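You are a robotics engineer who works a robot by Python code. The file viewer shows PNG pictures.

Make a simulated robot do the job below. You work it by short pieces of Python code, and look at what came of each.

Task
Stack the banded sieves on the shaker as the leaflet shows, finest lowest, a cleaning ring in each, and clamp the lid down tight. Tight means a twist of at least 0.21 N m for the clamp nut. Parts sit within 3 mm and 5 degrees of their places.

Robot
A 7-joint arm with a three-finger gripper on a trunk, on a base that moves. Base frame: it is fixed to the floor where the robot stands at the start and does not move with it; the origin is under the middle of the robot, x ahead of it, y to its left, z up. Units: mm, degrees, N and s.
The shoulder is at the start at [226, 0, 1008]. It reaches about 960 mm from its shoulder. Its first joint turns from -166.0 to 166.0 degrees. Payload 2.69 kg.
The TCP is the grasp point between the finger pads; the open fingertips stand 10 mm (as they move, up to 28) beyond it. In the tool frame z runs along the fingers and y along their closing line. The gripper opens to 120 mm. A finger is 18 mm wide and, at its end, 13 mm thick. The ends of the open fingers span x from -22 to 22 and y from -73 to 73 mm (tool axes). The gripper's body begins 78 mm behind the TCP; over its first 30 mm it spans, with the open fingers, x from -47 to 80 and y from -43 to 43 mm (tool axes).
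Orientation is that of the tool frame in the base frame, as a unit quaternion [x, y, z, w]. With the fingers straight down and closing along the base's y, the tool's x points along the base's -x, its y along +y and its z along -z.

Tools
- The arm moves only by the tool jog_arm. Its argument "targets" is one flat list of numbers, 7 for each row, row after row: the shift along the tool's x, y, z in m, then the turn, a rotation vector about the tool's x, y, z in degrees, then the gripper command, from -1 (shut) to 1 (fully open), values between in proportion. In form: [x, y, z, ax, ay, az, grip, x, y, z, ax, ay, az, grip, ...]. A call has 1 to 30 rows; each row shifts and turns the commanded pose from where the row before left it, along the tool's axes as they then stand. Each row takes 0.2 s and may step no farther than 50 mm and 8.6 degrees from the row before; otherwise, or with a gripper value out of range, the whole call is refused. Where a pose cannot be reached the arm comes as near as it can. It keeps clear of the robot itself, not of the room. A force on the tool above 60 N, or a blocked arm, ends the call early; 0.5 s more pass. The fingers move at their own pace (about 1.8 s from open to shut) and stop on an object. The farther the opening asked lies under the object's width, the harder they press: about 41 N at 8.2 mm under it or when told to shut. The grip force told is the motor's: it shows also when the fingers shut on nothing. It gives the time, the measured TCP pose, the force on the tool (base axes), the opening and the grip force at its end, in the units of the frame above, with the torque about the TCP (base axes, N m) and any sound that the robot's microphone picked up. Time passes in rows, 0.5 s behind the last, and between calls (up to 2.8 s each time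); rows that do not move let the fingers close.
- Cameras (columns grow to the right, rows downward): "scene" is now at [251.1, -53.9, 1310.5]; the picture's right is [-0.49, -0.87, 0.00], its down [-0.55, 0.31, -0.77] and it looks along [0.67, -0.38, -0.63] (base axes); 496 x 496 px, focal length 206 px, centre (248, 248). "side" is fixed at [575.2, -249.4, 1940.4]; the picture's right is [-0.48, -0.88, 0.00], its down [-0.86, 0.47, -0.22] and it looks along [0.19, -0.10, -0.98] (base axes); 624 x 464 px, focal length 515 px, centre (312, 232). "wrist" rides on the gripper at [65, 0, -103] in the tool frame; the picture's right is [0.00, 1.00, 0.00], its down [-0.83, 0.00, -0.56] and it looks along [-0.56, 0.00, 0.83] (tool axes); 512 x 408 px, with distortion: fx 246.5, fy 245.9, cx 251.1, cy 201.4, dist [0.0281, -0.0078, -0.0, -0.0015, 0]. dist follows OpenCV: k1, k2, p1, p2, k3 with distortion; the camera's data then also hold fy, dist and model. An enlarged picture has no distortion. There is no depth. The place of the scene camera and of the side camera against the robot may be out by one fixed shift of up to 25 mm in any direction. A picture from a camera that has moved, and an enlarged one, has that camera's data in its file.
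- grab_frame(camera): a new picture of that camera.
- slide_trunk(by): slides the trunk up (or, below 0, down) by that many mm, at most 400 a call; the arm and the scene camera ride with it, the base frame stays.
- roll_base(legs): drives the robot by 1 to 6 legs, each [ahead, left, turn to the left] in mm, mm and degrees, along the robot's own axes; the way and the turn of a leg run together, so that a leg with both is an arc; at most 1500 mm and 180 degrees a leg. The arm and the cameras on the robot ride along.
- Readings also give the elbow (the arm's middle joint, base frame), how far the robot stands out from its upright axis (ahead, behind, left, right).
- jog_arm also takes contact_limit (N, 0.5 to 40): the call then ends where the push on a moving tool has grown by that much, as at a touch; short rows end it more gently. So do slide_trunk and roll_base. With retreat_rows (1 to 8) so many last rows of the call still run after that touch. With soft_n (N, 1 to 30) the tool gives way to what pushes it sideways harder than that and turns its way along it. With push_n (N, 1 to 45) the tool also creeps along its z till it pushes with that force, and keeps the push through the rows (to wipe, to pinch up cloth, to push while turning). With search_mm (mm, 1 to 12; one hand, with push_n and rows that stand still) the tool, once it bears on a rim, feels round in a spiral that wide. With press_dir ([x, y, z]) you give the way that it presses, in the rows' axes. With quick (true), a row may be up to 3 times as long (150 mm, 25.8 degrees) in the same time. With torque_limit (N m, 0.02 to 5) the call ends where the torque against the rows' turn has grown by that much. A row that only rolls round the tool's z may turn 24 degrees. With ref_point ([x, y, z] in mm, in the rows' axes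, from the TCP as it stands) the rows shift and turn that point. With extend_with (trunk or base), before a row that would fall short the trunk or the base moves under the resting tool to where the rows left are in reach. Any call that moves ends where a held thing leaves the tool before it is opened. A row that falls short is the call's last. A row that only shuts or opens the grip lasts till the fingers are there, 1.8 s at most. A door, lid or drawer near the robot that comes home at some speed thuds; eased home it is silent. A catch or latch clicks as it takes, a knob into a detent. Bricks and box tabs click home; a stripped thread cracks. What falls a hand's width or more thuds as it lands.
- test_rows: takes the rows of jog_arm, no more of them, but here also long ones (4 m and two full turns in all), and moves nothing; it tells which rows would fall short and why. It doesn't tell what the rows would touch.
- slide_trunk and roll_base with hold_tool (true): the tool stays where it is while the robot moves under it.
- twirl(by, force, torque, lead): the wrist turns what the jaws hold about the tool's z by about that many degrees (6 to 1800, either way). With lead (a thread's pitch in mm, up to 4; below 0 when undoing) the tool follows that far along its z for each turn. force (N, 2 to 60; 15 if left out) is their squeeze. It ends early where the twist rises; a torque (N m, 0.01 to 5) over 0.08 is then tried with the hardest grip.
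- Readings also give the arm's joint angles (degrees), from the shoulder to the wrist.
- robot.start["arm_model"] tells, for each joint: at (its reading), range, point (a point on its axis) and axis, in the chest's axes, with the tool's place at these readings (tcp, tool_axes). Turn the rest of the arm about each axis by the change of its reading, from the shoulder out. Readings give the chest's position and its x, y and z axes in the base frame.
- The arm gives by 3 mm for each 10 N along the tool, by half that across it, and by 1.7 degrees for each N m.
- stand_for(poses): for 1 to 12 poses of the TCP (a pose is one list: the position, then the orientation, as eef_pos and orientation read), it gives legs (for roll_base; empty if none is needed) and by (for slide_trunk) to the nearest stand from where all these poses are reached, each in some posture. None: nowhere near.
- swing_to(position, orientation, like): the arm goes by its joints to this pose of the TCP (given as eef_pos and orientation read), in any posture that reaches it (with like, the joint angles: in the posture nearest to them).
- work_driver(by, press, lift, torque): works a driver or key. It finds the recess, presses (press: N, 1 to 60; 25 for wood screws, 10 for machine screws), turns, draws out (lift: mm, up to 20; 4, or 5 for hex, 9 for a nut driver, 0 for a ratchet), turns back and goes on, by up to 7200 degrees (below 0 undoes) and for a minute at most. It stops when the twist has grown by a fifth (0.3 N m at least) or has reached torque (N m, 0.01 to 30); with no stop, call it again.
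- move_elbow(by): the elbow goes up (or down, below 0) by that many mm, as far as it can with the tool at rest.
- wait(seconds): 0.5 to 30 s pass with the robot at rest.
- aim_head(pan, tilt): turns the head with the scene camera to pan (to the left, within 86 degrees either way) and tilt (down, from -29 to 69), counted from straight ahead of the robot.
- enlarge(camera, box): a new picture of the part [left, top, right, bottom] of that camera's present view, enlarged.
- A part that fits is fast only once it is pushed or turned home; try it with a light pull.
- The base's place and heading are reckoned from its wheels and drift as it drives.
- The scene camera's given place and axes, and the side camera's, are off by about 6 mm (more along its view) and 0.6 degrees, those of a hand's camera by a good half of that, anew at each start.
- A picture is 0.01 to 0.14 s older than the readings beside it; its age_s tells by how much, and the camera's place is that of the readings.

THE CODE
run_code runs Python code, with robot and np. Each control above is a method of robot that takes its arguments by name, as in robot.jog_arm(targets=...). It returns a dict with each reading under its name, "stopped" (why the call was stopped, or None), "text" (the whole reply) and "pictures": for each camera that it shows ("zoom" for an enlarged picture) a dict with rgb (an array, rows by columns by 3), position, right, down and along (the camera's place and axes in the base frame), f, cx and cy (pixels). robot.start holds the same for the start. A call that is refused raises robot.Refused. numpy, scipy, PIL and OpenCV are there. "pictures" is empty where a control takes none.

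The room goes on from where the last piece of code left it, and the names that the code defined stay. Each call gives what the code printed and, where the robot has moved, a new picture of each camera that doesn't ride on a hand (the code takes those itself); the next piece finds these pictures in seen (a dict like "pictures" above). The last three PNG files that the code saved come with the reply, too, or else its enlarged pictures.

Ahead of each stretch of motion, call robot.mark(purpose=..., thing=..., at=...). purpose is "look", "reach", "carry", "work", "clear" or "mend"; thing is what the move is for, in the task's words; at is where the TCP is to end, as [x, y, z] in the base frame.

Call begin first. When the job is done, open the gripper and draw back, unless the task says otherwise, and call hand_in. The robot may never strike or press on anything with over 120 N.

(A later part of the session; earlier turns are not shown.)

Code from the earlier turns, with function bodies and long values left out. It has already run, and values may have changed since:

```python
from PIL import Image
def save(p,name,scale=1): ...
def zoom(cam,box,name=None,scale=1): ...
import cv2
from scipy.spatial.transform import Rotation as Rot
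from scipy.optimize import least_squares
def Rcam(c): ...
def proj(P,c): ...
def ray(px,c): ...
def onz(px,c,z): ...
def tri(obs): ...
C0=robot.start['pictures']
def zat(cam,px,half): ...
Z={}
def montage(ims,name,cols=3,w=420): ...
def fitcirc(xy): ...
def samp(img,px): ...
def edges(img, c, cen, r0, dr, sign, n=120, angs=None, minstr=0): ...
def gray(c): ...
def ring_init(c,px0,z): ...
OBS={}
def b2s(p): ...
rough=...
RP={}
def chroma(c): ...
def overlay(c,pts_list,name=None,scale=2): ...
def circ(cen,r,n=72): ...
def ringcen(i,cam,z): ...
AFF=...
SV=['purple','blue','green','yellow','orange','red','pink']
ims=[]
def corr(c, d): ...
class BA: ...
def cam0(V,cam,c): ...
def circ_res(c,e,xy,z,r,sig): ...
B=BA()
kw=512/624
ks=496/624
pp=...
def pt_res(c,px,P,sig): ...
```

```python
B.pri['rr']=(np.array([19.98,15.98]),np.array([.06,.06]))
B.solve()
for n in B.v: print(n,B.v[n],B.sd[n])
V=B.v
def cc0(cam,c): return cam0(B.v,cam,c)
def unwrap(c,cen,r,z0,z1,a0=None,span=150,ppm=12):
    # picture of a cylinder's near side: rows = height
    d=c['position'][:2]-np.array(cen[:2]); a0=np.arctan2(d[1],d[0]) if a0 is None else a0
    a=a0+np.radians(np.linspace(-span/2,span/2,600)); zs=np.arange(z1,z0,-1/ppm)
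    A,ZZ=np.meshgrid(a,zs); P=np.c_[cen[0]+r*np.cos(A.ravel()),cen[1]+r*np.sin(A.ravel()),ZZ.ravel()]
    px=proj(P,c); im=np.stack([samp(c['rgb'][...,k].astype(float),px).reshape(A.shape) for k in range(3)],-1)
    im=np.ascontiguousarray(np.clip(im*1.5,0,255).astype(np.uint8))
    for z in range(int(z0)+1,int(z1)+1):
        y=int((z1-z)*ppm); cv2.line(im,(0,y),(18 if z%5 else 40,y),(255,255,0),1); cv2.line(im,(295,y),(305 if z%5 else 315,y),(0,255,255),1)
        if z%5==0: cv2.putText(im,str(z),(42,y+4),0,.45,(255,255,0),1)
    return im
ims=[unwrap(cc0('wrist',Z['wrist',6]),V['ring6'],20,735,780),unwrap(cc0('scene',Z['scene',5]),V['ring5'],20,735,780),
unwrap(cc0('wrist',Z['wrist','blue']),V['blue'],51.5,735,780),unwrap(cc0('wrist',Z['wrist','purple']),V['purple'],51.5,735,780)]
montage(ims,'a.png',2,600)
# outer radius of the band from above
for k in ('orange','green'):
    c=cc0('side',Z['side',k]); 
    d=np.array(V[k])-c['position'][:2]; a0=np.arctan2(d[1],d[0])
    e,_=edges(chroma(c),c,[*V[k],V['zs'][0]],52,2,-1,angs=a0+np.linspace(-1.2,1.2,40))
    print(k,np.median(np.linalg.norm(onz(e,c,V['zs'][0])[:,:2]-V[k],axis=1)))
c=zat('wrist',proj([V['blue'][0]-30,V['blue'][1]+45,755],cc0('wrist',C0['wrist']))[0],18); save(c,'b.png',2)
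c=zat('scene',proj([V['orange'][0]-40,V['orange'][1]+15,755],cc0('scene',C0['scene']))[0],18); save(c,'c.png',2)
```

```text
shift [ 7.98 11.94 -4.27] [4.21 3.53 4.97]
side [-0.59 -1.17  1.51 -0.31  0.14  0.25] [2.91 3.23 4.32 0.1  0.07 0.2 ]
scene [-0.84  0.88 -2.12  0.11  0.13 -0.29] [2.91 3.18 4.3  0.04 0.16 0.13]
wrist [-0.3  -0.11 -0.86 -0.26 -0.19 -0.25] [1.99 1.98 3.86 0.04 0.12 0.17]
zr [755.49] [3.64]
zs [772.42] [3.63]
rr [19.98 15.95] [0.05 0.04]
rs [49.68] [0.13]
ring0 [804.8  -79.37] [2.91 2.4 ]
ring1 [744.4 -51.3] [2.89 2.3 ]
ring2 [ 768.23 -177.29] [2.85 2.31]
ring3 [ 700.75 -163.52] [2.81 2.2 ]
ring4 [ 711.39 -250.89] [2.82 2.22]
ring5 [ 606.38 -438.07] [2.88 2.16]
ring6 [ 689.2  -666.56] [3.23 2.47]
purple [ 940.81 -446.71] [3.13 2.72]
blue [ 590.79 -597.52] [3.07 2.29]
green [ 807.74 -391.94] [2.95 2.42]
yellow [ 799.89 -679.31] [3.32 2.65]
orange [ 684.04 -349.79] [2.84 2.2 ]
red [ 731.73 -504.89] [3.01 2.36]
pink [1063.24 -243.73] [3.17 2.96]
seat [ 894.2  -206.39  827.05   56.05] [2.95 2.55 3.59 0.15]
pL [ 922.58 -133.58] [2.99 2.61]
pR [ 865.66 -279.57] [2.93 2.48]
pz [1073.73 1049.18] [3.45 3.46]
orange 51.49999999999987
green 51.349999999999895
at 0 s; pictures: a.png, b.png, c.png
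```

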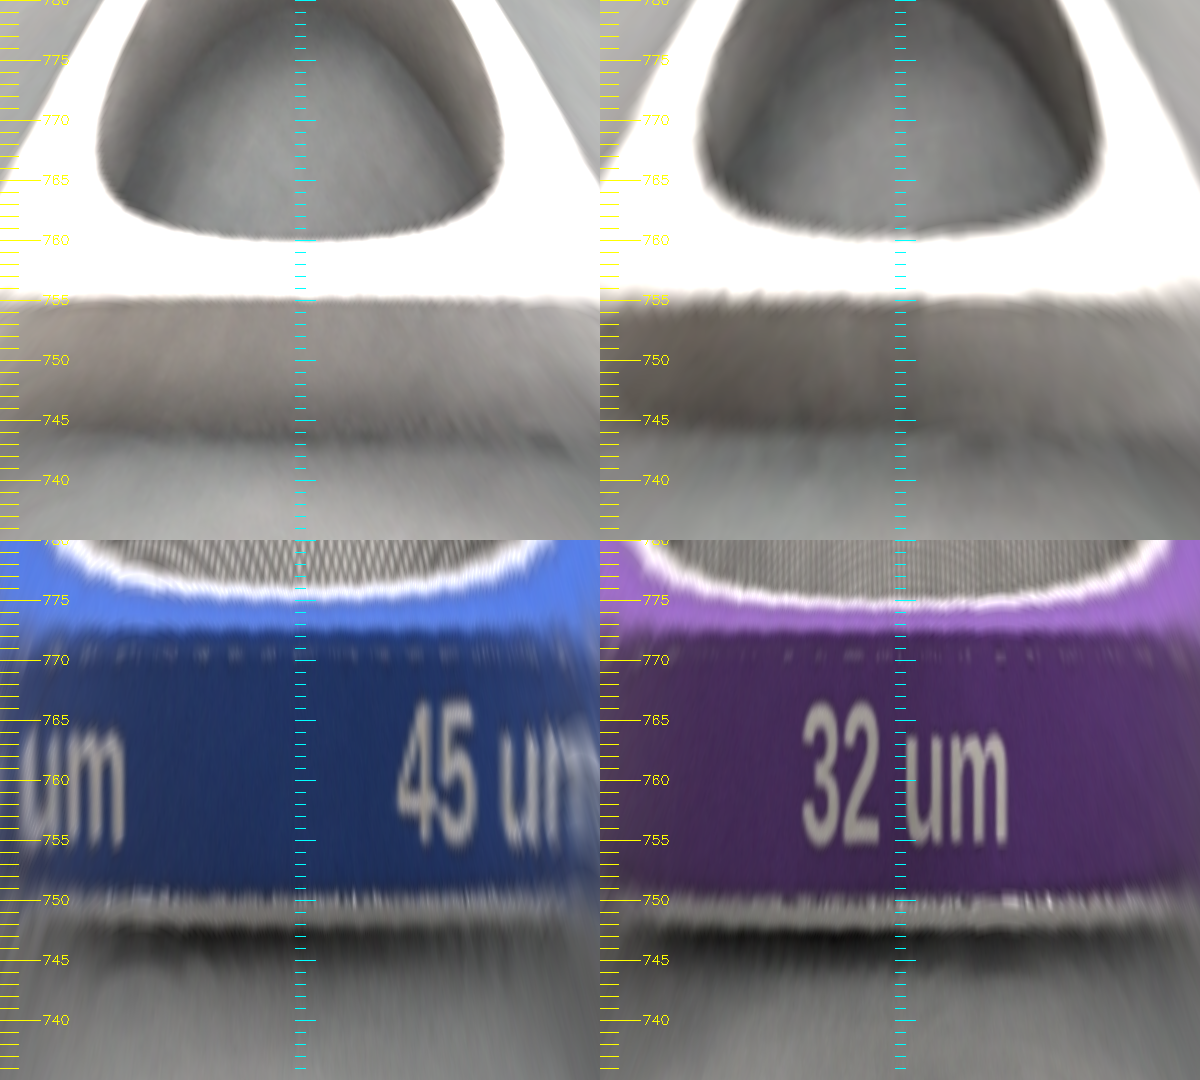

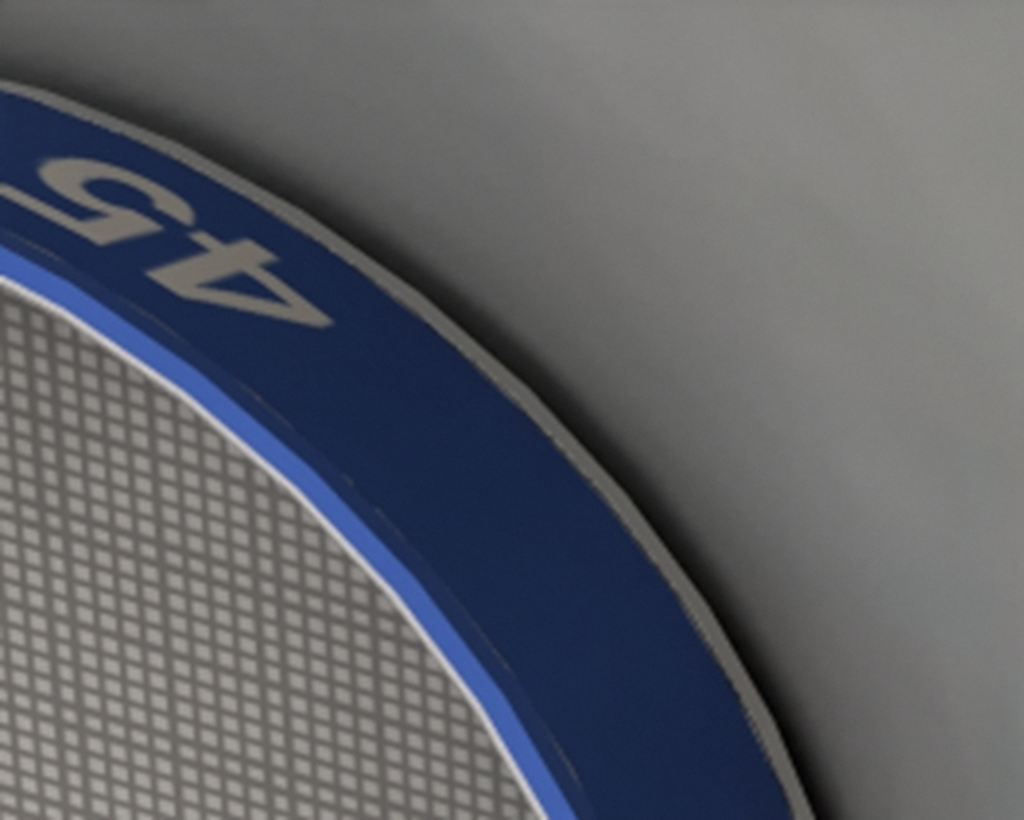

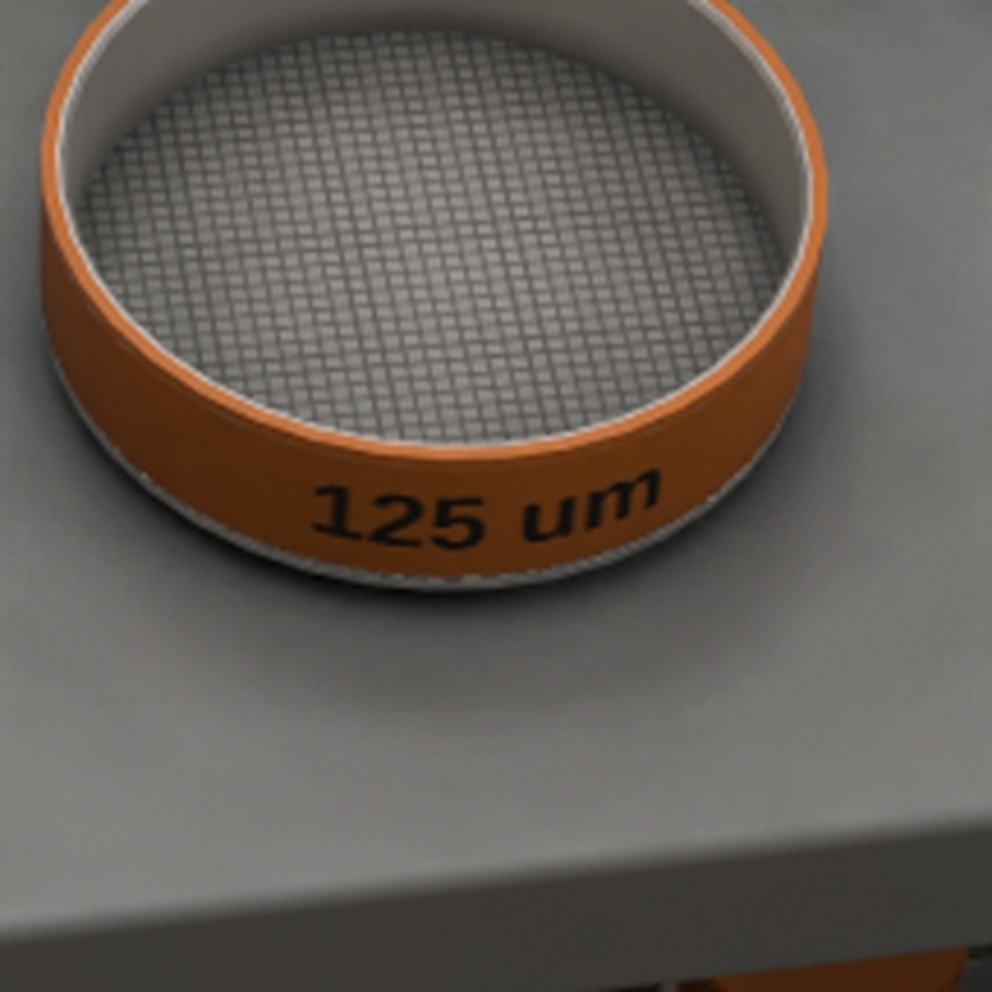

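```python
def pose(r): return np.array(r['eef_pos'],float),Rot.from_quat(r['orientation']).as_matrix()
p0,R0=pose(robot.start)
def drawline(im,c,pts,col,scale=2,closed=False):
    px=(proj(pts,c)*scale).astype(np.int32); cv2.polylines(im,[px],closed,col,1,cv2.LINE_AA)
def boxlines(im,c,p,R,x0,x1,y0,y1,z0,z1,col,scale=2):
    for z in (z0,z1): drawline(im,c,np.array([[x0,y0,z],[x1,y0,z],[x1,y1,z],[x0,y1,z]])@R.T+p,col,scale,True)
    for x in (x0,x1):
        for y in (y0,y1): drawline(im,c,np.array([[x,y,z0],[x,y,z1]])@R.T+p,col,scale)
c=cc0('scene',zoom('scene',[150,0,390,240])); Z['scene','hand']=c
im=overlay(c,[],scale=2.4); boxlines(im,c,p0,R0,-47,80,-43,43,-78,-108,(255,0,0),2.4); boxlines(im,c,p0,R0,-22,22,-73,73,10,10,(255,255,0),2.4)
for z,r in ((-165,45),(-200,45),(-235,55)): drawline(im,c,circ([0,0,z],r)@R0.T+p0,(0,255,255),2.4,True)
Image.fromarray(im).save('a.png')
c=cc0('side',zoom('side',[230,330,410,464])); Z['side','hand']=c
im=overlay(c,[],scale=2); boxlines(im,c,p0,R0,-47,80,-43,43,-78,-108,(255,0,0)); boxlines(im,c,p0,R0,-22,22,-73,73,10,10,(255,255,0))
for z,r in ((-235,55),): drawline(im,c,circ([0,0,z],r)@R0.T+p0,(0,255,255),2,True)
Image.fromarray(im).save('b.png')
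print(robot.test_rows(targets=[0,0,0.05,0,0,0,1]))
```

```text
{'stopped': None, 'text': 'every row is in reach', 'every row is in reach': '', 'pictures': {}}
at 0 s; pictures: scene, side, a.png, b.png
```

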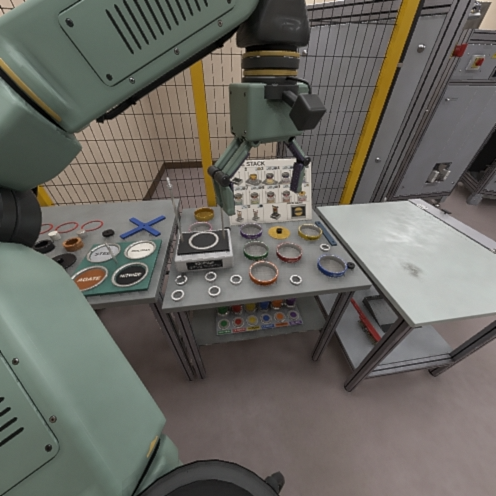

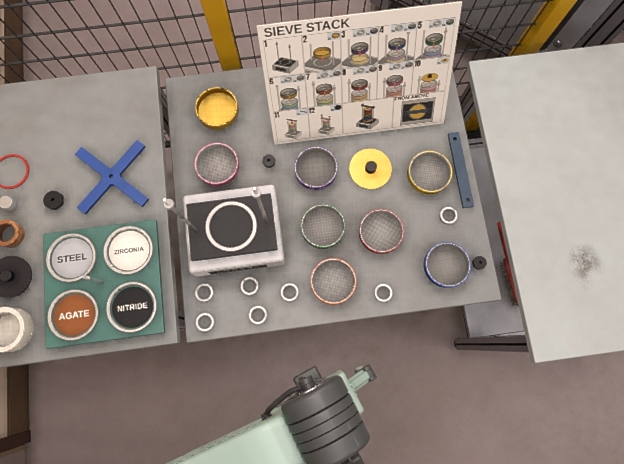

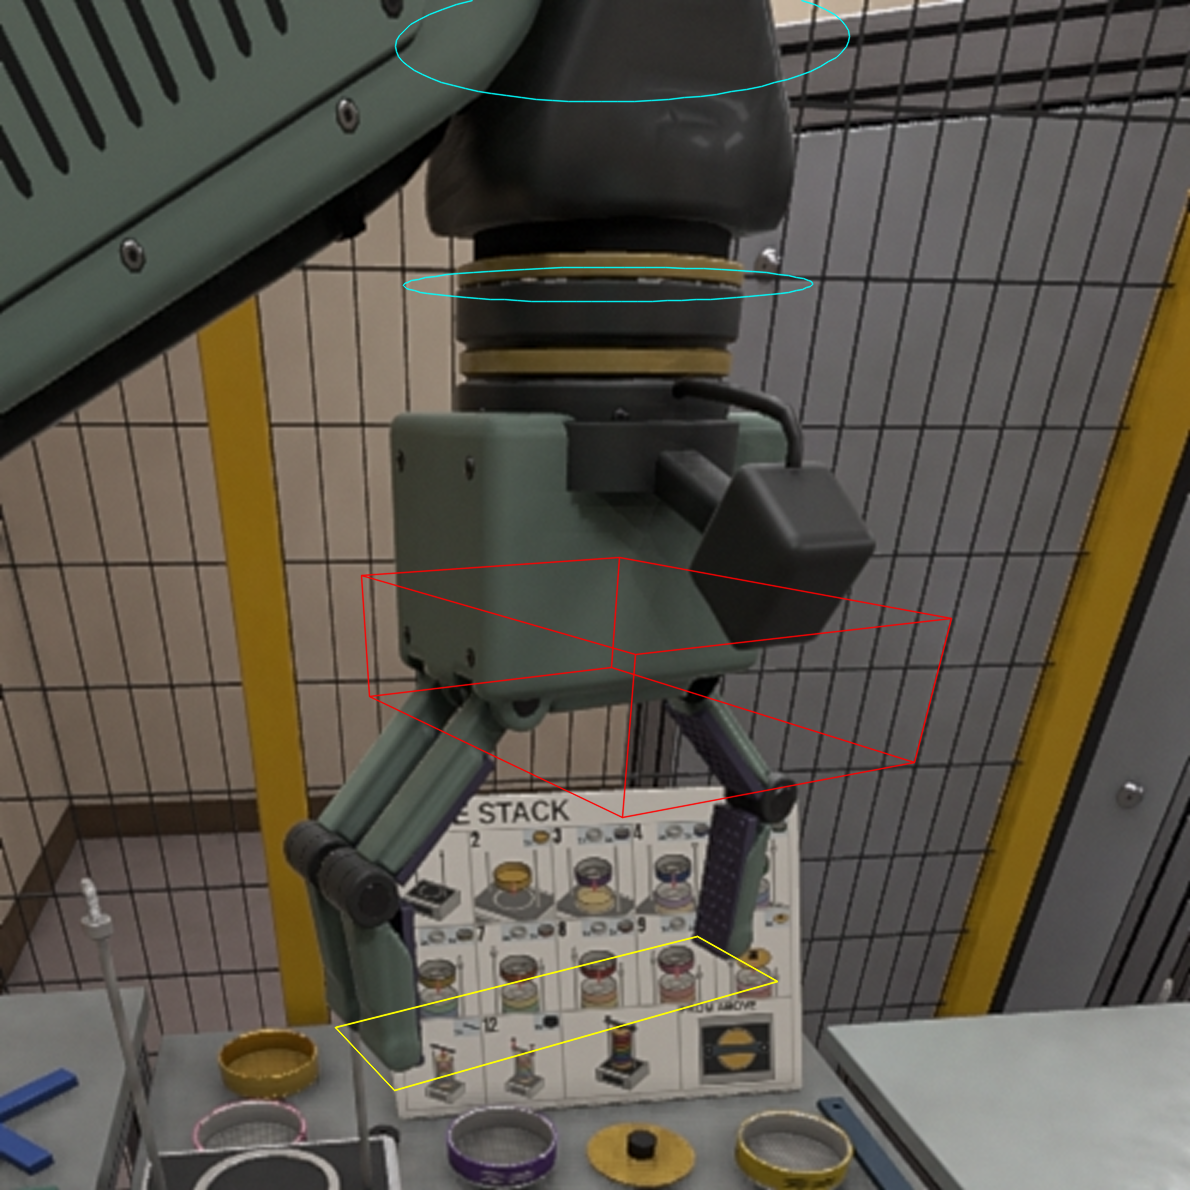

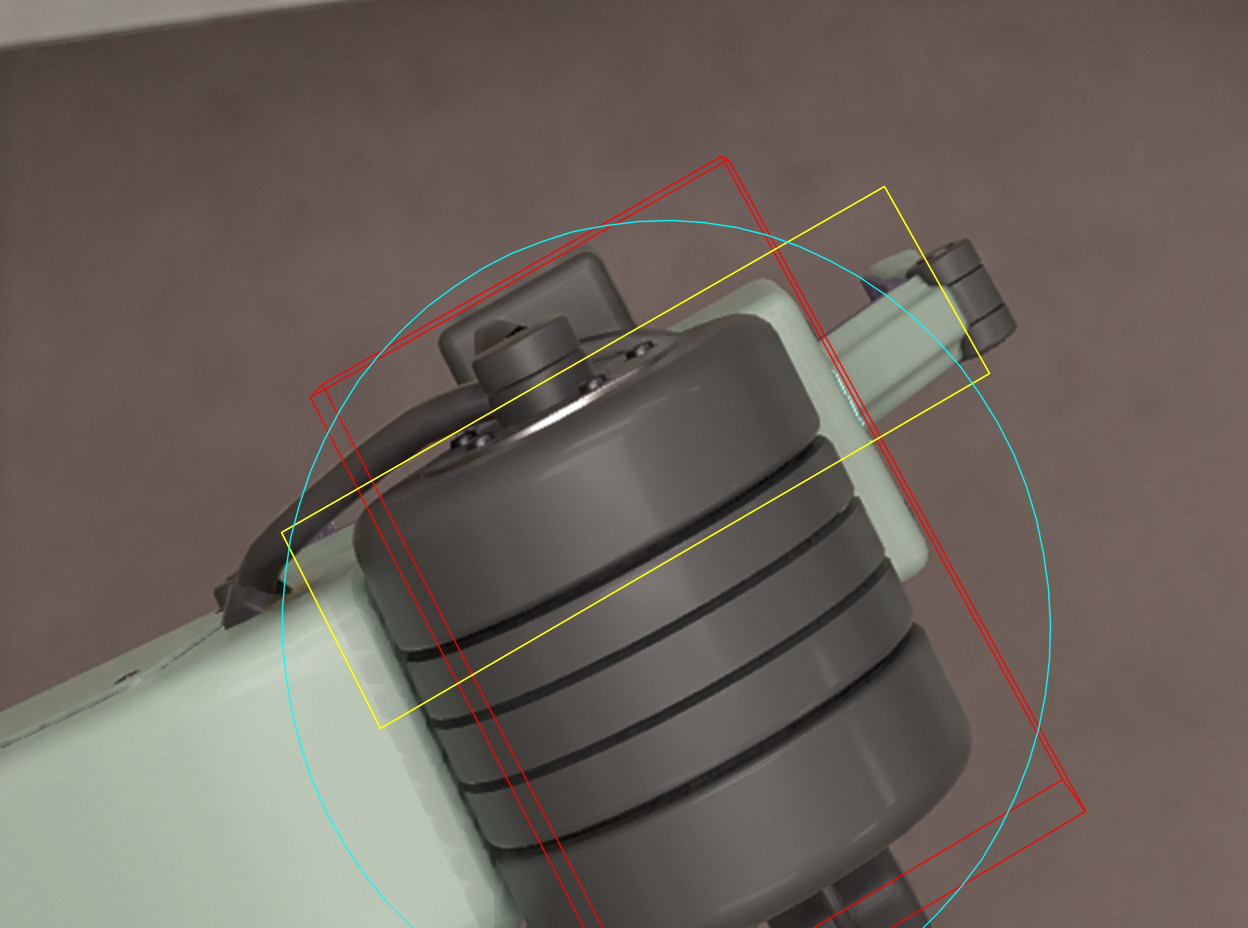

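```python
ZT=743.5
cs=cc0('side',C0['side'])
def sidepos(k,z): return onz(b2s(rough[k][0]),cs,z)[0]
ims=[]
for k,z,h in (('pan',772,34),('lid',750,34),('nutA',756,14),('nutB',756,14),('barF',752,14),('barN',752,14)):
    P=sidepos(k,z); Z['side',k]=zat('side',proj(P,cs)[0],h); ims.append(Z['side',k]['rgb'])
montage(ims,'a.png',2,624)
ims=[]
for k,z,cam,h in (('pan',765,'wrist',22),('lid',755,'scene',16),('nutB',750,'wrist',18),('barN',750,'wrist',18)):
    P=sidepos(k,z); Z[cam,k]=zat(cam,proj(P,cc0(cam,C0[cam]))[0],h); ims.append(Z[cam,k]['rgb'])
montage(ims,'b.png',2,624)
```

```text
at 0 s; pictures: a.png, b.png
```

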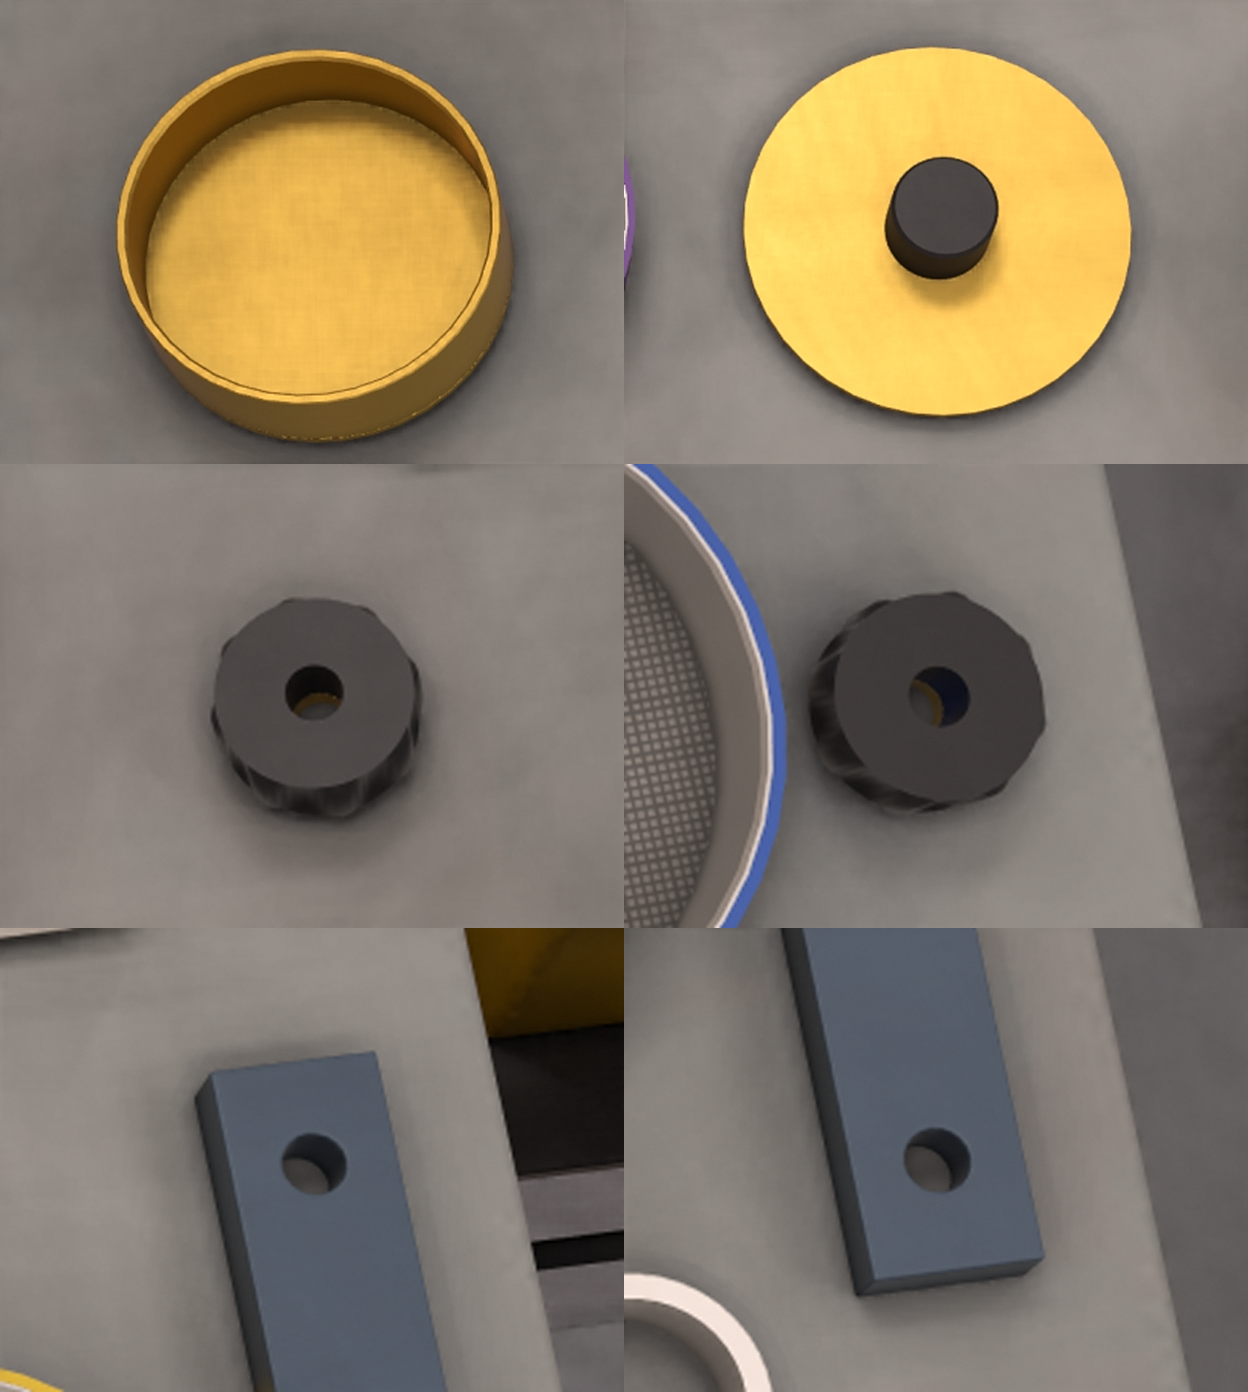

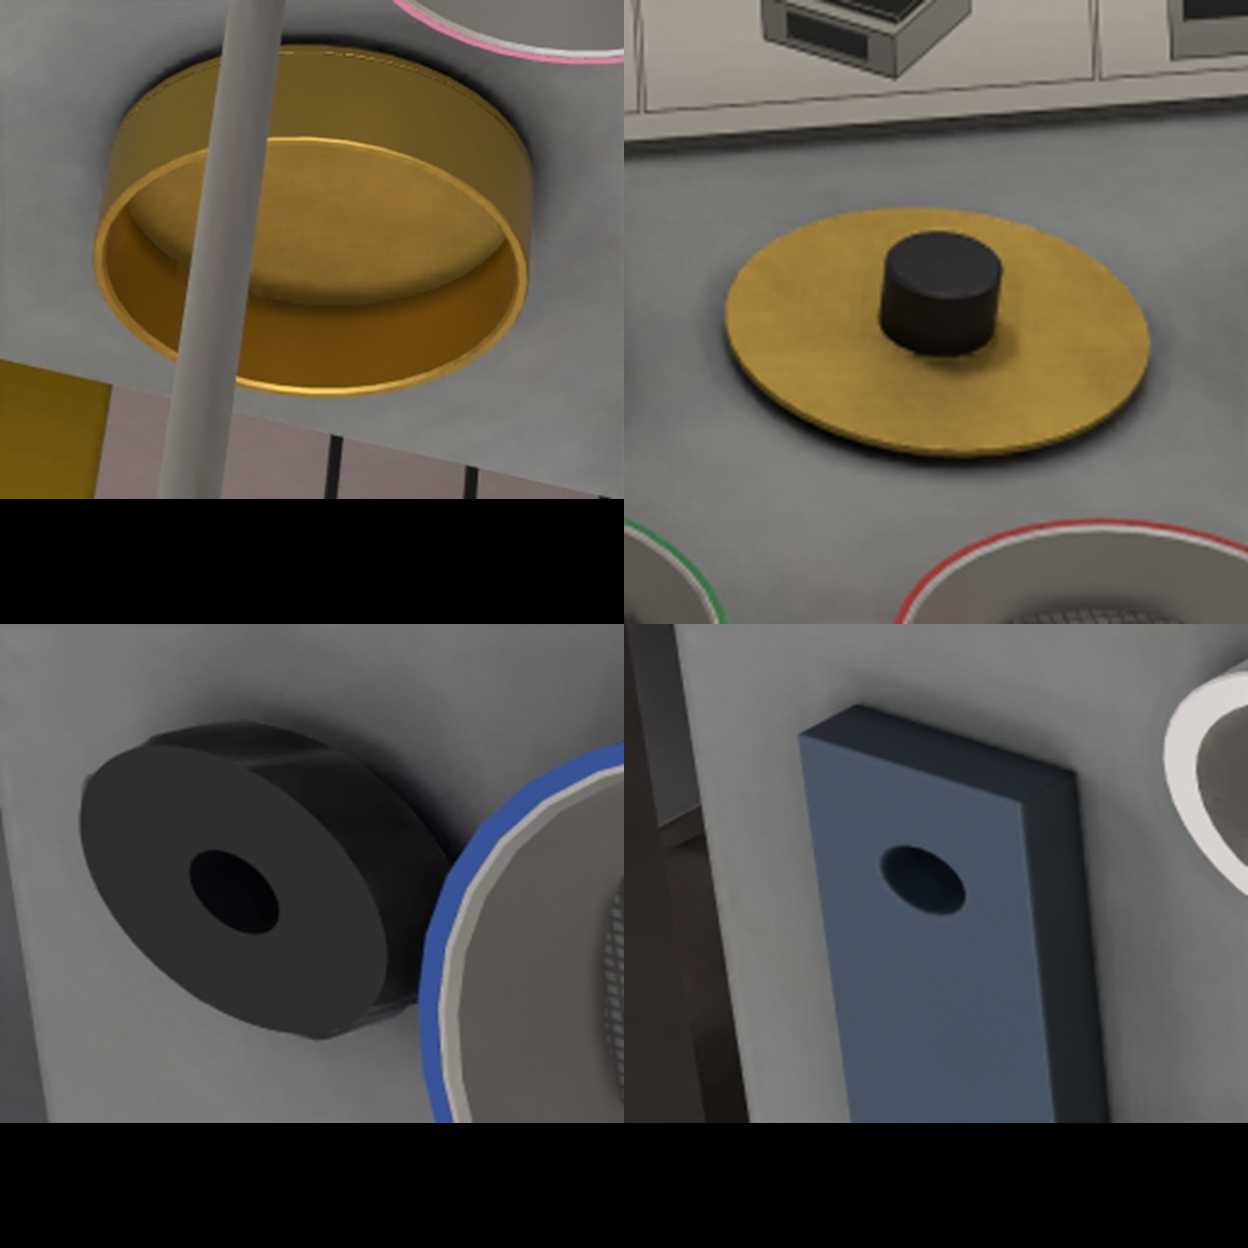

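```python
def S(k): return cc0('side',Z['side',k])
W=lambda k:cc0('wrist',Z['wrist',k])
# pan rim: outer extremes
pan_s=np.array([(118,235),(499,220),(313,50),(303,403),(175,103),(443,100),(171,348),(445,340)],float)
pan_w=np.array([(95,255),(529,277),(312,137),(318,395)],float)*kw
for z in (770,772.4,775):
    print(z,fitcirc(onz(pan_s,S('pan'),z)[:,:2]),fitcirc(onz(pan_w,W('pan'),z)[:,:2]))
# lid
cl=cc0('scene',Z['scene','lid'])
print('knob top',tri([((945-624,205),S('lid')),(np.array([943-624,263])*ks,cl)]))
for z in (748,749.5,751):
    e,_=edges(chroma(S('lid')),S('lid'),[*sidepos('lid',z)[:2],z],51,4,-1); e2,_=edges(chroma(cl),cl,[*sidepos('lid',z)[:2],z],51,4,-1)
    print(z,fitcirc(onz(e,S('lid'),z)[:,:2]),fitcirc(onz(e2,cl,z)[:,:2]))
print('knob d',np.linalg.norm(np.diff(onz([(892-624,205),(999-624,205)],S('lid'),768),axis=0)))
P,_=tri([((939-624,696-464),S('nutB')),(np.array([234,892-624])*kw,W('nutB'))]);print('nutB',P,_)
print('nutA',onz((314,692-464),S('nutA'),P[2]),'d',np.linalg.norm(np.diff(onz([(215,692-464),(414,692-464)],S('nutA'),P[2]),axis=0)),'hole',np.linalg.norm(np.diff(onz([(285,692-464),(343,692-464)],S('nutA'),P[2]),axis=0)))
P,_=tri([((937-624,1160-928),S('barN')),(np.array([923-624,880-624])*kw,W('barN'))]);print('barN',P,_)
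P2=onz((314,1163-928),S('barF'),P[2])[0];print('barF',P2,np.linalg.norm(P2-P),'hole',np.linalg.norm(np.diff(onz([(281,1163-928),(347,1163-928)],S('barF'),P[2]),axis=0)))
print('corners',onz([(213,1073-928),(375,1051-928)],S('barF'),P[2]),onz([(873-624,1279-928),(1044-624,1255-928)],S('barN'),P[2]))
print('bottom corner',tri([((857-624,1296-928),S('barN')),(np.array([1076-624,773-624])*kw,W('barN'))]))
th=np.radians(-21.3); U=np.array([np.cos(th),np.sin(th)]); Vv=np.array([-np.sin(th),np.cos(th)])
def uv(P): P=np.array(P)[...,:2]; return np.stack([P@U,P@Vv],-1)
def xy(u,v): return u*U+v*Vv
for p in [(188,342),(500,299),(167,77),(275,143),(444,124),(178,343),(0,362)]: print(p,uv(onz(p,cs,ZT)[0]))
csn=cc0('scene',C0['scene'])
print('leaflet top',[ (uv(tri([(a,cs),(b,csn)])[0]),tri([(a,cs),(b,csn)])) for a,b in [((461,2),(310.5,166))]])
print('feet',uv(onz([(191,380),(203,378),(316,361)],csn,0)))
for k in SV+['ring%d'%i for i in range(7)]+['seat','pL','pR']: print(k,uv(B.v[k][:2]))
```

```text
770 (array([1195.6 , -309.25]), np.float64(50.518875546822635), np.float64(0.408993890253349)) (array([1196.06, -309.04]), np.float64(51.01084819268906), np.float64(0.09814950831090741))
772.4 (array([1194.34, -309.11]), np.float64(50.414910516931116), np.float64(0.408222549789258)) (array([1192.43, -308.58]), np.float64(50.76325042838485), np.float64(0.09767348807615406))
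775 (array([1192.97, -308.95]), np.float64(50.302281386998324), np.float64(0.407386779494459)) (array([1188.51, -308.09]), np.float64(50.495019520073726), np.float64(0.09715779239214584))
knob top (array([ 880.79, -564.93,  766.64]), [0.06910965937794113, 0.06910965937803887])
748 (array([ 880.38, -564.84]), np.float64(51.47413550528911), np.float64(0.03629442984853881)) (array([ 880.46, -564.43]), np.float64(52.53751184740943), np.float64(0.7896568617400312))
749.5 (array([ 880.01, -564.42]), np.float64(51.41266304691162), np.float64(0.03366038813939909)) (array([ 879.24, -563.55]), np.float64(51.91341375229625), np.float64(0.4304213199685769))
751 (array([ 879.64, -564.01]), np.float64(51.35029783035578), np.float64(0.03633667490014858)) (array([ 877.72, -562.61]), np.float64(51.4682693976374), np.float64(0.23825703802524956))
knob d 27.852326309726593
nutB [ 558.53 -668.36  760.28] [0.08789829840636368, 0.08789829840645691]
nutA [[1014.24 -357.62  760.28]] d 29.941373574648782 hole 8.726629937604665
barN [ 699.67 -726.43  753.03] [0.11153404752383228, 0.11153404752384968]
barF [ 845.82 -783.13  753.03] 156.75709186120898 hole 10.097049269924463
corners [[ 865.75 -777.43  753.03]
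 [ 856.8  -801.13  753.03]] [[ 688.87 -708.15  753.03]
 [ 679.72 -732.38  753.03]]
bottom corner (array([ 688.7 , -708.46,  743.35]), [0.047020361205709835, 0.04702036120579204])
(188, 342) [673.86 266.51]
(500, 299) [ 675.46 -453.45]
(167, 77) [1336.14  265.8 ]
(275, 143) [1123.42   15.45]
(444, 124) [1117.97 -406.25]
(178, 343) [674.65 289.09]
(0, 362) [685.86 687.73]
leaflet top [(array([1300.44, -424.19]), (array([1057.52, -867.6 ,  960.59]), [1.7396783793771065, 1.7396783793773902]))]
feet [[ 720.18  305.7 ]
 [ 720.87  239.27]
 [ 717.91 -430.85]]
purple [1038.81  -74.45]
blue [ 767.48 -342.1 ]
green [894.94 -71.76]
yellow [ 992.01 -342.34]
orange [764.37 -77.42]
red [ 865.14 -204.6 ]
pink [1079.15  159.14]
ring0 [778.66 218.39]
ring1 [712.18 222.61]
ring2 [780.16 113.88]
ring3 [712.28 102.2 ]
ring4 [753.93  24.66]
ring5 [ 724.09 -187.88]
ring6 [ 884.25 -370.68]
seat [908.09 132.53]
pL [908.08 210.67]
pR [908.09  53.98]
at 0 s; pictures: none, as the robot has not moved
```

```python
AM=robot.start['arm_model']; AX=np.array(AM['axis']);AX/=np.linalg.norm(AX,axis=1)[:,None]; PT=np.array(AM['point']); Q0=np.array(AM['at']); RNG=np.array(AM['range'])
TA=np.array(AM['tool_axes']).T
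def rodr(a,t):
    K=np.array([[0,-a[2],a[1]],[a[2],0,-a[0]],[-a[1],a[0],0]]); return np.eye(3)+np.sin(t)*K+(1-np.cos(t))*K@K
def fk(q):
    R=np.eye(3);t=np.zeros(3);pts=[];axs=[]
    for i in range(7):
        pts.append(R@PT[i]+t); axs.append(R@AX[i])
        Ri=rodr(AX[i],np.radians(q[i]-Q0[i])); t=t+R@(PT[i]-Ri@PT[i]); R=R@Ri
    return R@np.array(AM['tcp'])+t,R@TA,np.array(pts),np.array(axs)
def Rz(d): return rodr(np.array([0,0,1.]),np.radians(d))
def Rdown(az):  # tool x points along azimuth az (deg), z down
    a=np.radians(az); return np.array([[np.cos(a),np.sin(a),0],[np.sin(a),-np.cos(a),0],[0,0,-1]])
def ik(p,R,q,j3=None,it=60):
    q=np.array(q,float)
    if j3 is not None: q[2]=j3
    free=[i for i in range(7) if not(j3 is not None and i==2)]
    for _ in range(it):
        pp,RR,pts,axs=fk(q)
        e=np.r_[p-pp,Rot.from_matrix(R@RR.T).as_rotvec()*300]
        if np.linalg.norm(e)<0.05: return q,True
        J=np.vstack([np.cross(axs,pp-pts).T,axs.T*300])[:,free]
        dq=np.degrees(J.T@np.linalg.solve(J@J.T+25*np.eye(6),e)); m=np.abs(dq).max()
        q[free]+=dq*min(1,15/m)
    return q,False
p,R,pts,axs=fk(Q0); print(p,pts[3]+robot.start['chest position'])
print(fk(np.zeros(7))[2],fk(np.zeros(7))[0])
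# everything in table coordinates (u,v,z); shoulder at su,sv,sz, heading hd relative to table
POSTS=[np.array([908,210.7]),np.array([908,54.])]
def seg_post(a,b,post,ztop=1074):
    t=np.linspace(0,1,40)[:,None]; P=a+(b-a)*t
    return np.min(np.hypot(np.linalg.norm(P[:,:2]-post,axis=1),np.maximum(P[:,2]-ztop,0)))
def postures(sh,tcp,az,hd=0,j3s=range(-90,111,15)):
    Rb=Rz(hd); ch=np.array(sh)-Rb@[100,0,0]; out=[]
    for j3 in j3s:
        p=Rb.T@(np.array(tcp)-ch); R=Rb.T@Rdown(az)
        a=np.degrees(np.arctan2(p[1],p[0]-100))
        q,ok=ik(p,R,[-a-j3*0.6,110,j3,80,j3*0.6,60,90],j3=j3)
        q=(q+180)%360-180
        if ok and np.all(q>RNG[:,0]) and np.all(q<RNG[:,1]):
            pts=fk(q)[2]@Rb.T+ch
            cl=min(seg_post(pts[i],pts[j],P) for i,j in ((1,3),(3,5)) for P in POSTS)
            out.append((j3,q,pts[3],cl))
    return out
for sh in ([576,132,1030],[576,60,1030]):
    print(sh)
    for j3,q,e,cl in postures(sh,[1226,146,765],225): print(j3,q.round(0),e.round(0),round(cl))
    print(' seat')
    for j3,q,e,cl in postures(sh,[908,132,845],225): print(j3,q.round(0),e.round(0),round(cl))
    print(' above')
    for j3,q,e,cl in postures(sh,[908,132,1120],225): print(j3,q.round(0),e.round(0),round(cl))
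```

```text
[ 388.3 -216.   153.2] [ 500.   101.9 1220.6]
[[ 100.      0.    100.  ]
 [ 100.      0.      0.  ]
 [ 100.06    0.04 -108.  ]
 [ 135.36   -0.05 -359.98]
 [ 100.07   -0.05 -475.19]
 [ 100.03   -0.04 -719.98]
 [ 100.06   -0.06 -789.98]] [ 100.02   -0.09 -955.38]
[576, 132, 1030]
-90 [ 30.  87. -90.  63. -93.  89. 168.] [ 904.  -19. 1011.] 63
-75 [  29.   78.  -75.   63. -108.   97.  166.] [902. -10. 964.] 55
-60 [  26.   70.  -60.   63. -122.  105.  162.] [900.  10. 924.] 37
-45 [  20.   64.  -45.   63. -137.  111.  157.] [898.  39. 893.] 12
45 [-23.  64.  45.  63. 137. 111. 115.] [893. 239. 893.] 24
60 [-28.  70.  60.  63. 122. 105. 110.] [894. 268. 924.] 49
75 [-32.  78.  75.  63. 108.  98. 106.] [895. 288. 964.] 66
90 [-33.  87.  90.  63.  93.  89. 105.] [ 897.  297. 1011.] 74
105 [-32.  96. 105.  63.  78.  80. 106.] [ 900.  291. 1058.] 70
 seat
-90 [  70.  113.  -90.  136.  -73.   73. -161.] [ 724. -165. 1174.] 47
-75 [  65.   77.  -75.  136.  -88.  110. -155.] [ 757. -173.  958.] 35
75 [-65.  77.  75. 136.  88. 110.  65.] [757. 437. 959.] 35
90 [-70. 114.  90. 136.  73.  73.  71.] [ 724.  429. 1174.] 48
 above
[576, 60, 1030]
-75 [  22.   78.  -75.   61. -108.   97.  171.] [918. -40. 966.] 86
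-60 [  19.   71.  -60.   61. -122.  105.  168.] [913. -21. 928.] 69
-45 [  13.   65.  -45.   61. -137.  110.  163.] [909.   6. 898.] 44
-30 [   7.   60.  -30.   61. -151.  115.  157.] [904.  37. 878.] 15
30 [-22.  60.  30.  61. 151. 115. 129.] [886. 168. 878.] 44
45 [-29.  65.  45.  61. 137. 111. 122.] [883. 199. 898.] 16
60 [-34.  71.  60.  61. 122. 105. 117.] [881. 226. 928.] 9
75 [-37.  78.  75.  61. 108.  97. 114.] [880. 246. 966.] 26
90 [-38.  87.  90.  61.  93.  89. 112.] [ 881.  254. 1011.] 33
105 [-37.  96. 105.  61.  78.  80. 113.] [ 884.  248. 1057.] 29
 seat
-90 [  57.  112.  -90.  135.  -74.   75. -149.] [ 789. -199. 1166.] 36
-75 [  52.   77.  -75.  135.  -89.  110. -144.] [ 820. -197.  959.] 20
75 [-76.  77.  75. 135.  89. 110.  78.] [692. 395. 959.] 50
90 [-81. 112.  90. 135.  74.  75.  84.] [ 663.  384. 1166.] 58
 above
at 0 s; pictures: none, as the robot has not moved
```

```python
def ik_all(p,R,j3s):
    out=[]
    w=p-R[:,2]*235.4; d=w-[100,0,0]
    for j3 in j3s:
        # position of wrist centre by j1,j2,j4
        def wc(x): return fk([x[0],x[1],j3,x[2],0,0,0])[2][5]
        L=np.linalg.norm(d); 
        if L>721: continue
        j4=2*np.degrees(np.arccos(L/723.5))+11.3
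        w0=wc([0,0,j4])-[100,0,0]
        # elevation by j2
        j2s=np.arange(-66,125,1.); a2=fk(np.zeros(7))[3][1]
        zs=np.array([(rodr(a2,np.radians(t))@w0)[2] for t in j2s])-d[2]
        for k in np.nonzero(zs[:-1]*zs[1:]<=0)[0]:
            w1=rodr(a2,np.radians(j2s[k]))@w0
            j1=-np.degrees(np.arctan2(d[1],d[0])-np.arctan2(w1[1],w1[0])); j1=(j1+180)%360-180
            _,_,pts,axs=fk([j1,j2s[k],j3,j4,0,0,0])
            for sgn in (1,-1):
                a6=np.cross(axs[4],R[:,2])*sgn; a6/=np.linalg.norm(a6)
                j5=np.degrees(np.arctan2(np.cross(axs[5],a6)@axs[4],axs[5]@a6))
                _,R1,_,ax1=fk([j1,j2s[k],j3,j4,j5,0,0])
                j6=np.degrees(np.arctan2(np.cross(R1[:,2],R[:,2])@ax1[5],R1[:,2]@R[:,2]))
                _,R1,_,ax1=fk([j1,j2s[k],j3,j4,j5,j6,0])
                j7=np.degrees(np.arctan2(np.cross(R1[:,0],R[:,0])@ax1[6],R1[:,0]@R[:,0]))
                q,ok=ik(p,R,[j1,j2s[k],j3,j4,j5,j6,j7],j3=j3)
                if ok and np.all(q>RNG[:,0]) and np.all(q<RNG[:,1]): out.append(q)
    return out
def postures(sh,tcp,az,hd=0,j3s=range(40,147,8),pos6=True):
    Rb=Rz(hd); ch=np.array(sh)-Rb@[100,0,0]; out=[]
    for q in ik_all(Rb.T@(np.array(tcp)-ch),Rb.T@Rdown(az),j3s):
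        if pos6 and q[5]<0: continue
        pts=fk(q)[2]@Rb.T+ch
        cl=min(seg_post(pts[i],pts[j],P) for i,j in ((1,3),(3,5)) for P in POSTS)
        out.append((q[2],q,pts[3],cl))
    return out
for sh in ([576,132,1030],[576,200,1030]):
    print(sh)
    for nm,t in (('pan',[1226,146,765]),('seat',[908,132,845]),('above',[908,132,1110]),('panup',[1200,146,950])):
        print(' ',nm)
        for j3,q,e,cl in postures(sh,t,225): print(q.round(0),e.round(0),round(cl))
```

```text
[576, 132, 1030]
  pan
[-21.  62.  40.  63. 142. 113. 117.] [893. 229. 885.] 14
[-24.  65.  48.  63. 134. 110. 114.] [893. 245. 899.] 29
[-27.  68.  56.  63. 126. 107. 111.] [894. 261. 915.] 43
[-29.  72.  64.  63. 119. 103. 109.] [894. 274. 934.] 54
[-31.  76.  72.  63. 111.  99. 107.] [895. 285. 955.] 64
[-32.  81.  80.  63. 103.  95. 106.] [896. 293. 979.] 70
[-33.  86.  88.  63.  95.  90. 105.] [ 897.  297. 1004.] 74
[-33.  91.  96.  63.  87.  85. 105.] [ 898.  296. 1030.] 74
[-32.  95. 104.  63.  79.  80. 105.] [ 900.  292. 1055.] 71
[-30. 100. 112.  63.  71.  76. 107.] [ 901.  283. 1079.] 64
[-28. 104. 120.  63.  62.  71. 109.] [ 902.  272. 1101.] 58
[-26. 108. 128.  63.  54.  67. 111.] [ 903.  258. 1119.] 56
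[-160.  -63.  136.   63. -138.  112.  157.] [897.  41. 892.] 10
[-23. 111. 136.  63.  46.  64. 114.] [ 904.  242. 1135.] 60
[-163.  -61.  144.   63. -146.  114.  153.] [897.  58. 880.] 7
[-19. 114. 144.  63.  38.  61. 118.] [ 905.  224. 1148.] 66
  seat
[-67.  88.  80. 136.  84.  98.  66.] [ 746.  451. 1026.] 36
[-70. 109.  88. 136.  76.  78.  70.] [ 728.  439. 1145.] 44
  above
[-72. 122.  56. 113.  46. 103.  79.] [ 694.  403. 1238.] 246
  panup
[-31.  90.  64.  66. 101. 114. 103.] [ 900.  293. 1047.] 70
[-33.  95.  72.  66.  93. 108. 102.] [ 893.  301. 1073.] 75
[-35. 100.  80.  66.  85. 103. 102.] [ 886.  304. 1100.] 84
[-35. 105.  88.  66.  77.  98. 103.] [ 880.  303. 1127.] 94
[-35. 111.  96.  66.  69.  93. 105.] [ 873.  298. 1153.] 106
[-34. 115. 104.  66.  61.  89. 107.] [ 868.  288. 1176.] 118
[-32. 120. 112.  66.  54.  85. 109.] [ 863.  276. 1197.] 129
[-30. 124. 120.  66.  47.  81. 112.] [ 858.  261. 1215.] 139
[576, 200, 1030]
  pan
[-15.  62.  40.  62. 142. 113. 112.] [903. 262. 887.] 47
[-18.  65.  48.  62. 134. 110. 108.] [905. 278. 900.] 61
[-21.  68.  56.  62. 126. 107. 106.] [906. 293. 916.] 74
[-23.  72.  64.  62. 118. 103. 103.] [908. 306. 935.] 86
[-25.  76.  72.  62. 111.  99. 101.] [910. 317. 956.] 95
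[-26.  81.  80.  62. 103.  95. 100.] [912. 324. 980.] 101
[-26.  86.  88.  62.  95.  90.  99.] [ 913.  328. 1005.] 104
[-26.  91.  96.  62.  87.  85.  99.] [ 914.  328. 1030.] 104
[-25.  95. 104.  62.  79.  80. 100.] [ 915.  323. 1055.] 101
[-24. 100. 112.  62.  71.  76. 101.] [ 916.  315. 1078.] 95
[-22. 104. 120.  62.  62.  71. 103.] [ 916.  303. 1099.] 87
[-19. 108. 128.  62.  54.  68. 105.] [ 915.  289. 1118.] 81
[-154.  -64.  136.   62. -138.  111.  151.] [887.  77. 894.] 26
[-16. 111. 136.  62.  46.  64. 108.] [ 915.  274. 1133.] 78
[-158.  -61.  144.   62. -146.  114.  147.] [888.  93. 882.] 42
[-13. 113. 144.  62.  38.  62. 112.] [ 914.  256. 1146.] 77
  seat
[-55.  88.  80. 135.  84.  98.  55.] [ 810.  476. 1024.] 22
[-57. 108.  88. 135.  76.  79.  59.] [ 791.  469. 1140.] 32
  above
[-58. 120.  56. 112.  48. 105.  66.] [ 761.  441. 1227.] 235
  panup
[-25.  90.  64.  65. 101. 114.  97.] [ 916.  323. 1048.] 99
[-27.  95.  72.  65.  93. 108.  97.] [ 910.  331. 1073.] 105
[-28. 100.  80.  65.  85. 103.  97.] [ 904.  335. 1100.] 111
[-29. 105.  88.  65.  77.  98.  97.] [ 897.  335. 1126.] 119
[-28. 110.  96.  65.  69.  93.  99.] [ 891.  330. 1152.] 126
[-27. 115. 104.  65.  61.  89. 101.] [ 884.  322. 1175.] 134
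[-26. 120. 112.  65.  54.  85. 103.] [ 878.  310. 1196.] 141
[-24. 123. 120.  65.  47.  82. 106.] [ 872.  297. 1214.] 148
at 0 s; pictures: none, as the robot has not moved
```

```python
ch=np.array(robot.start['chest position']); pts=fk(Q0)[2]+ch
print(pts)
def linkmarks(im,c,a,b,scale,rs=(30,45,60)):
    ax=(b-a)/np.linalg.norm(b-a)
    drawline(im,c,np.array([a+(b-a)*t for t in np.linspace(0,1,10)]),(255,0,0),scale)
    for r,col in zip(rs,[(255,255,0),(0,255,255),(255,0,255)]):
        for s in (1,-1):
            L=[]
            for t in np.linspace(0,1,10):
                P=a+(b-a)*t; n=np.cross(ax,P-c['position']); n/=np.linalg.norm(n); L.append(P+s*r*n)
            drawline(im,c,np.array(L),col,scale)
for cam,nm in (('scene','a.png'),('side','b.png')):
    c=cc0(cam,C0[cam]); im=overlay(c,[],scale=2)
    linkmarks(im,c,pts[3],pts[5],2)
    if cam=='scene': linkmarks(im,c,pts[1]+(pts[3]-pts[1])*.2,pts[3],2)
    Image.fromarray(im).save(nm)
```

```text
[[ 226.1    1.2 1106.9]
 [ 226.1    1.2 1006.9]
 [ 307.6   40.6 1065.8]
 [ 500.   101.9 1220.6]
 [ 522.8    6.8 1291. ]
 [ 514.5 -214.4 1395.5]
 [ 514.5 -214.5 1325.5]]
at 0 s; pictures: a.png, b.png
```

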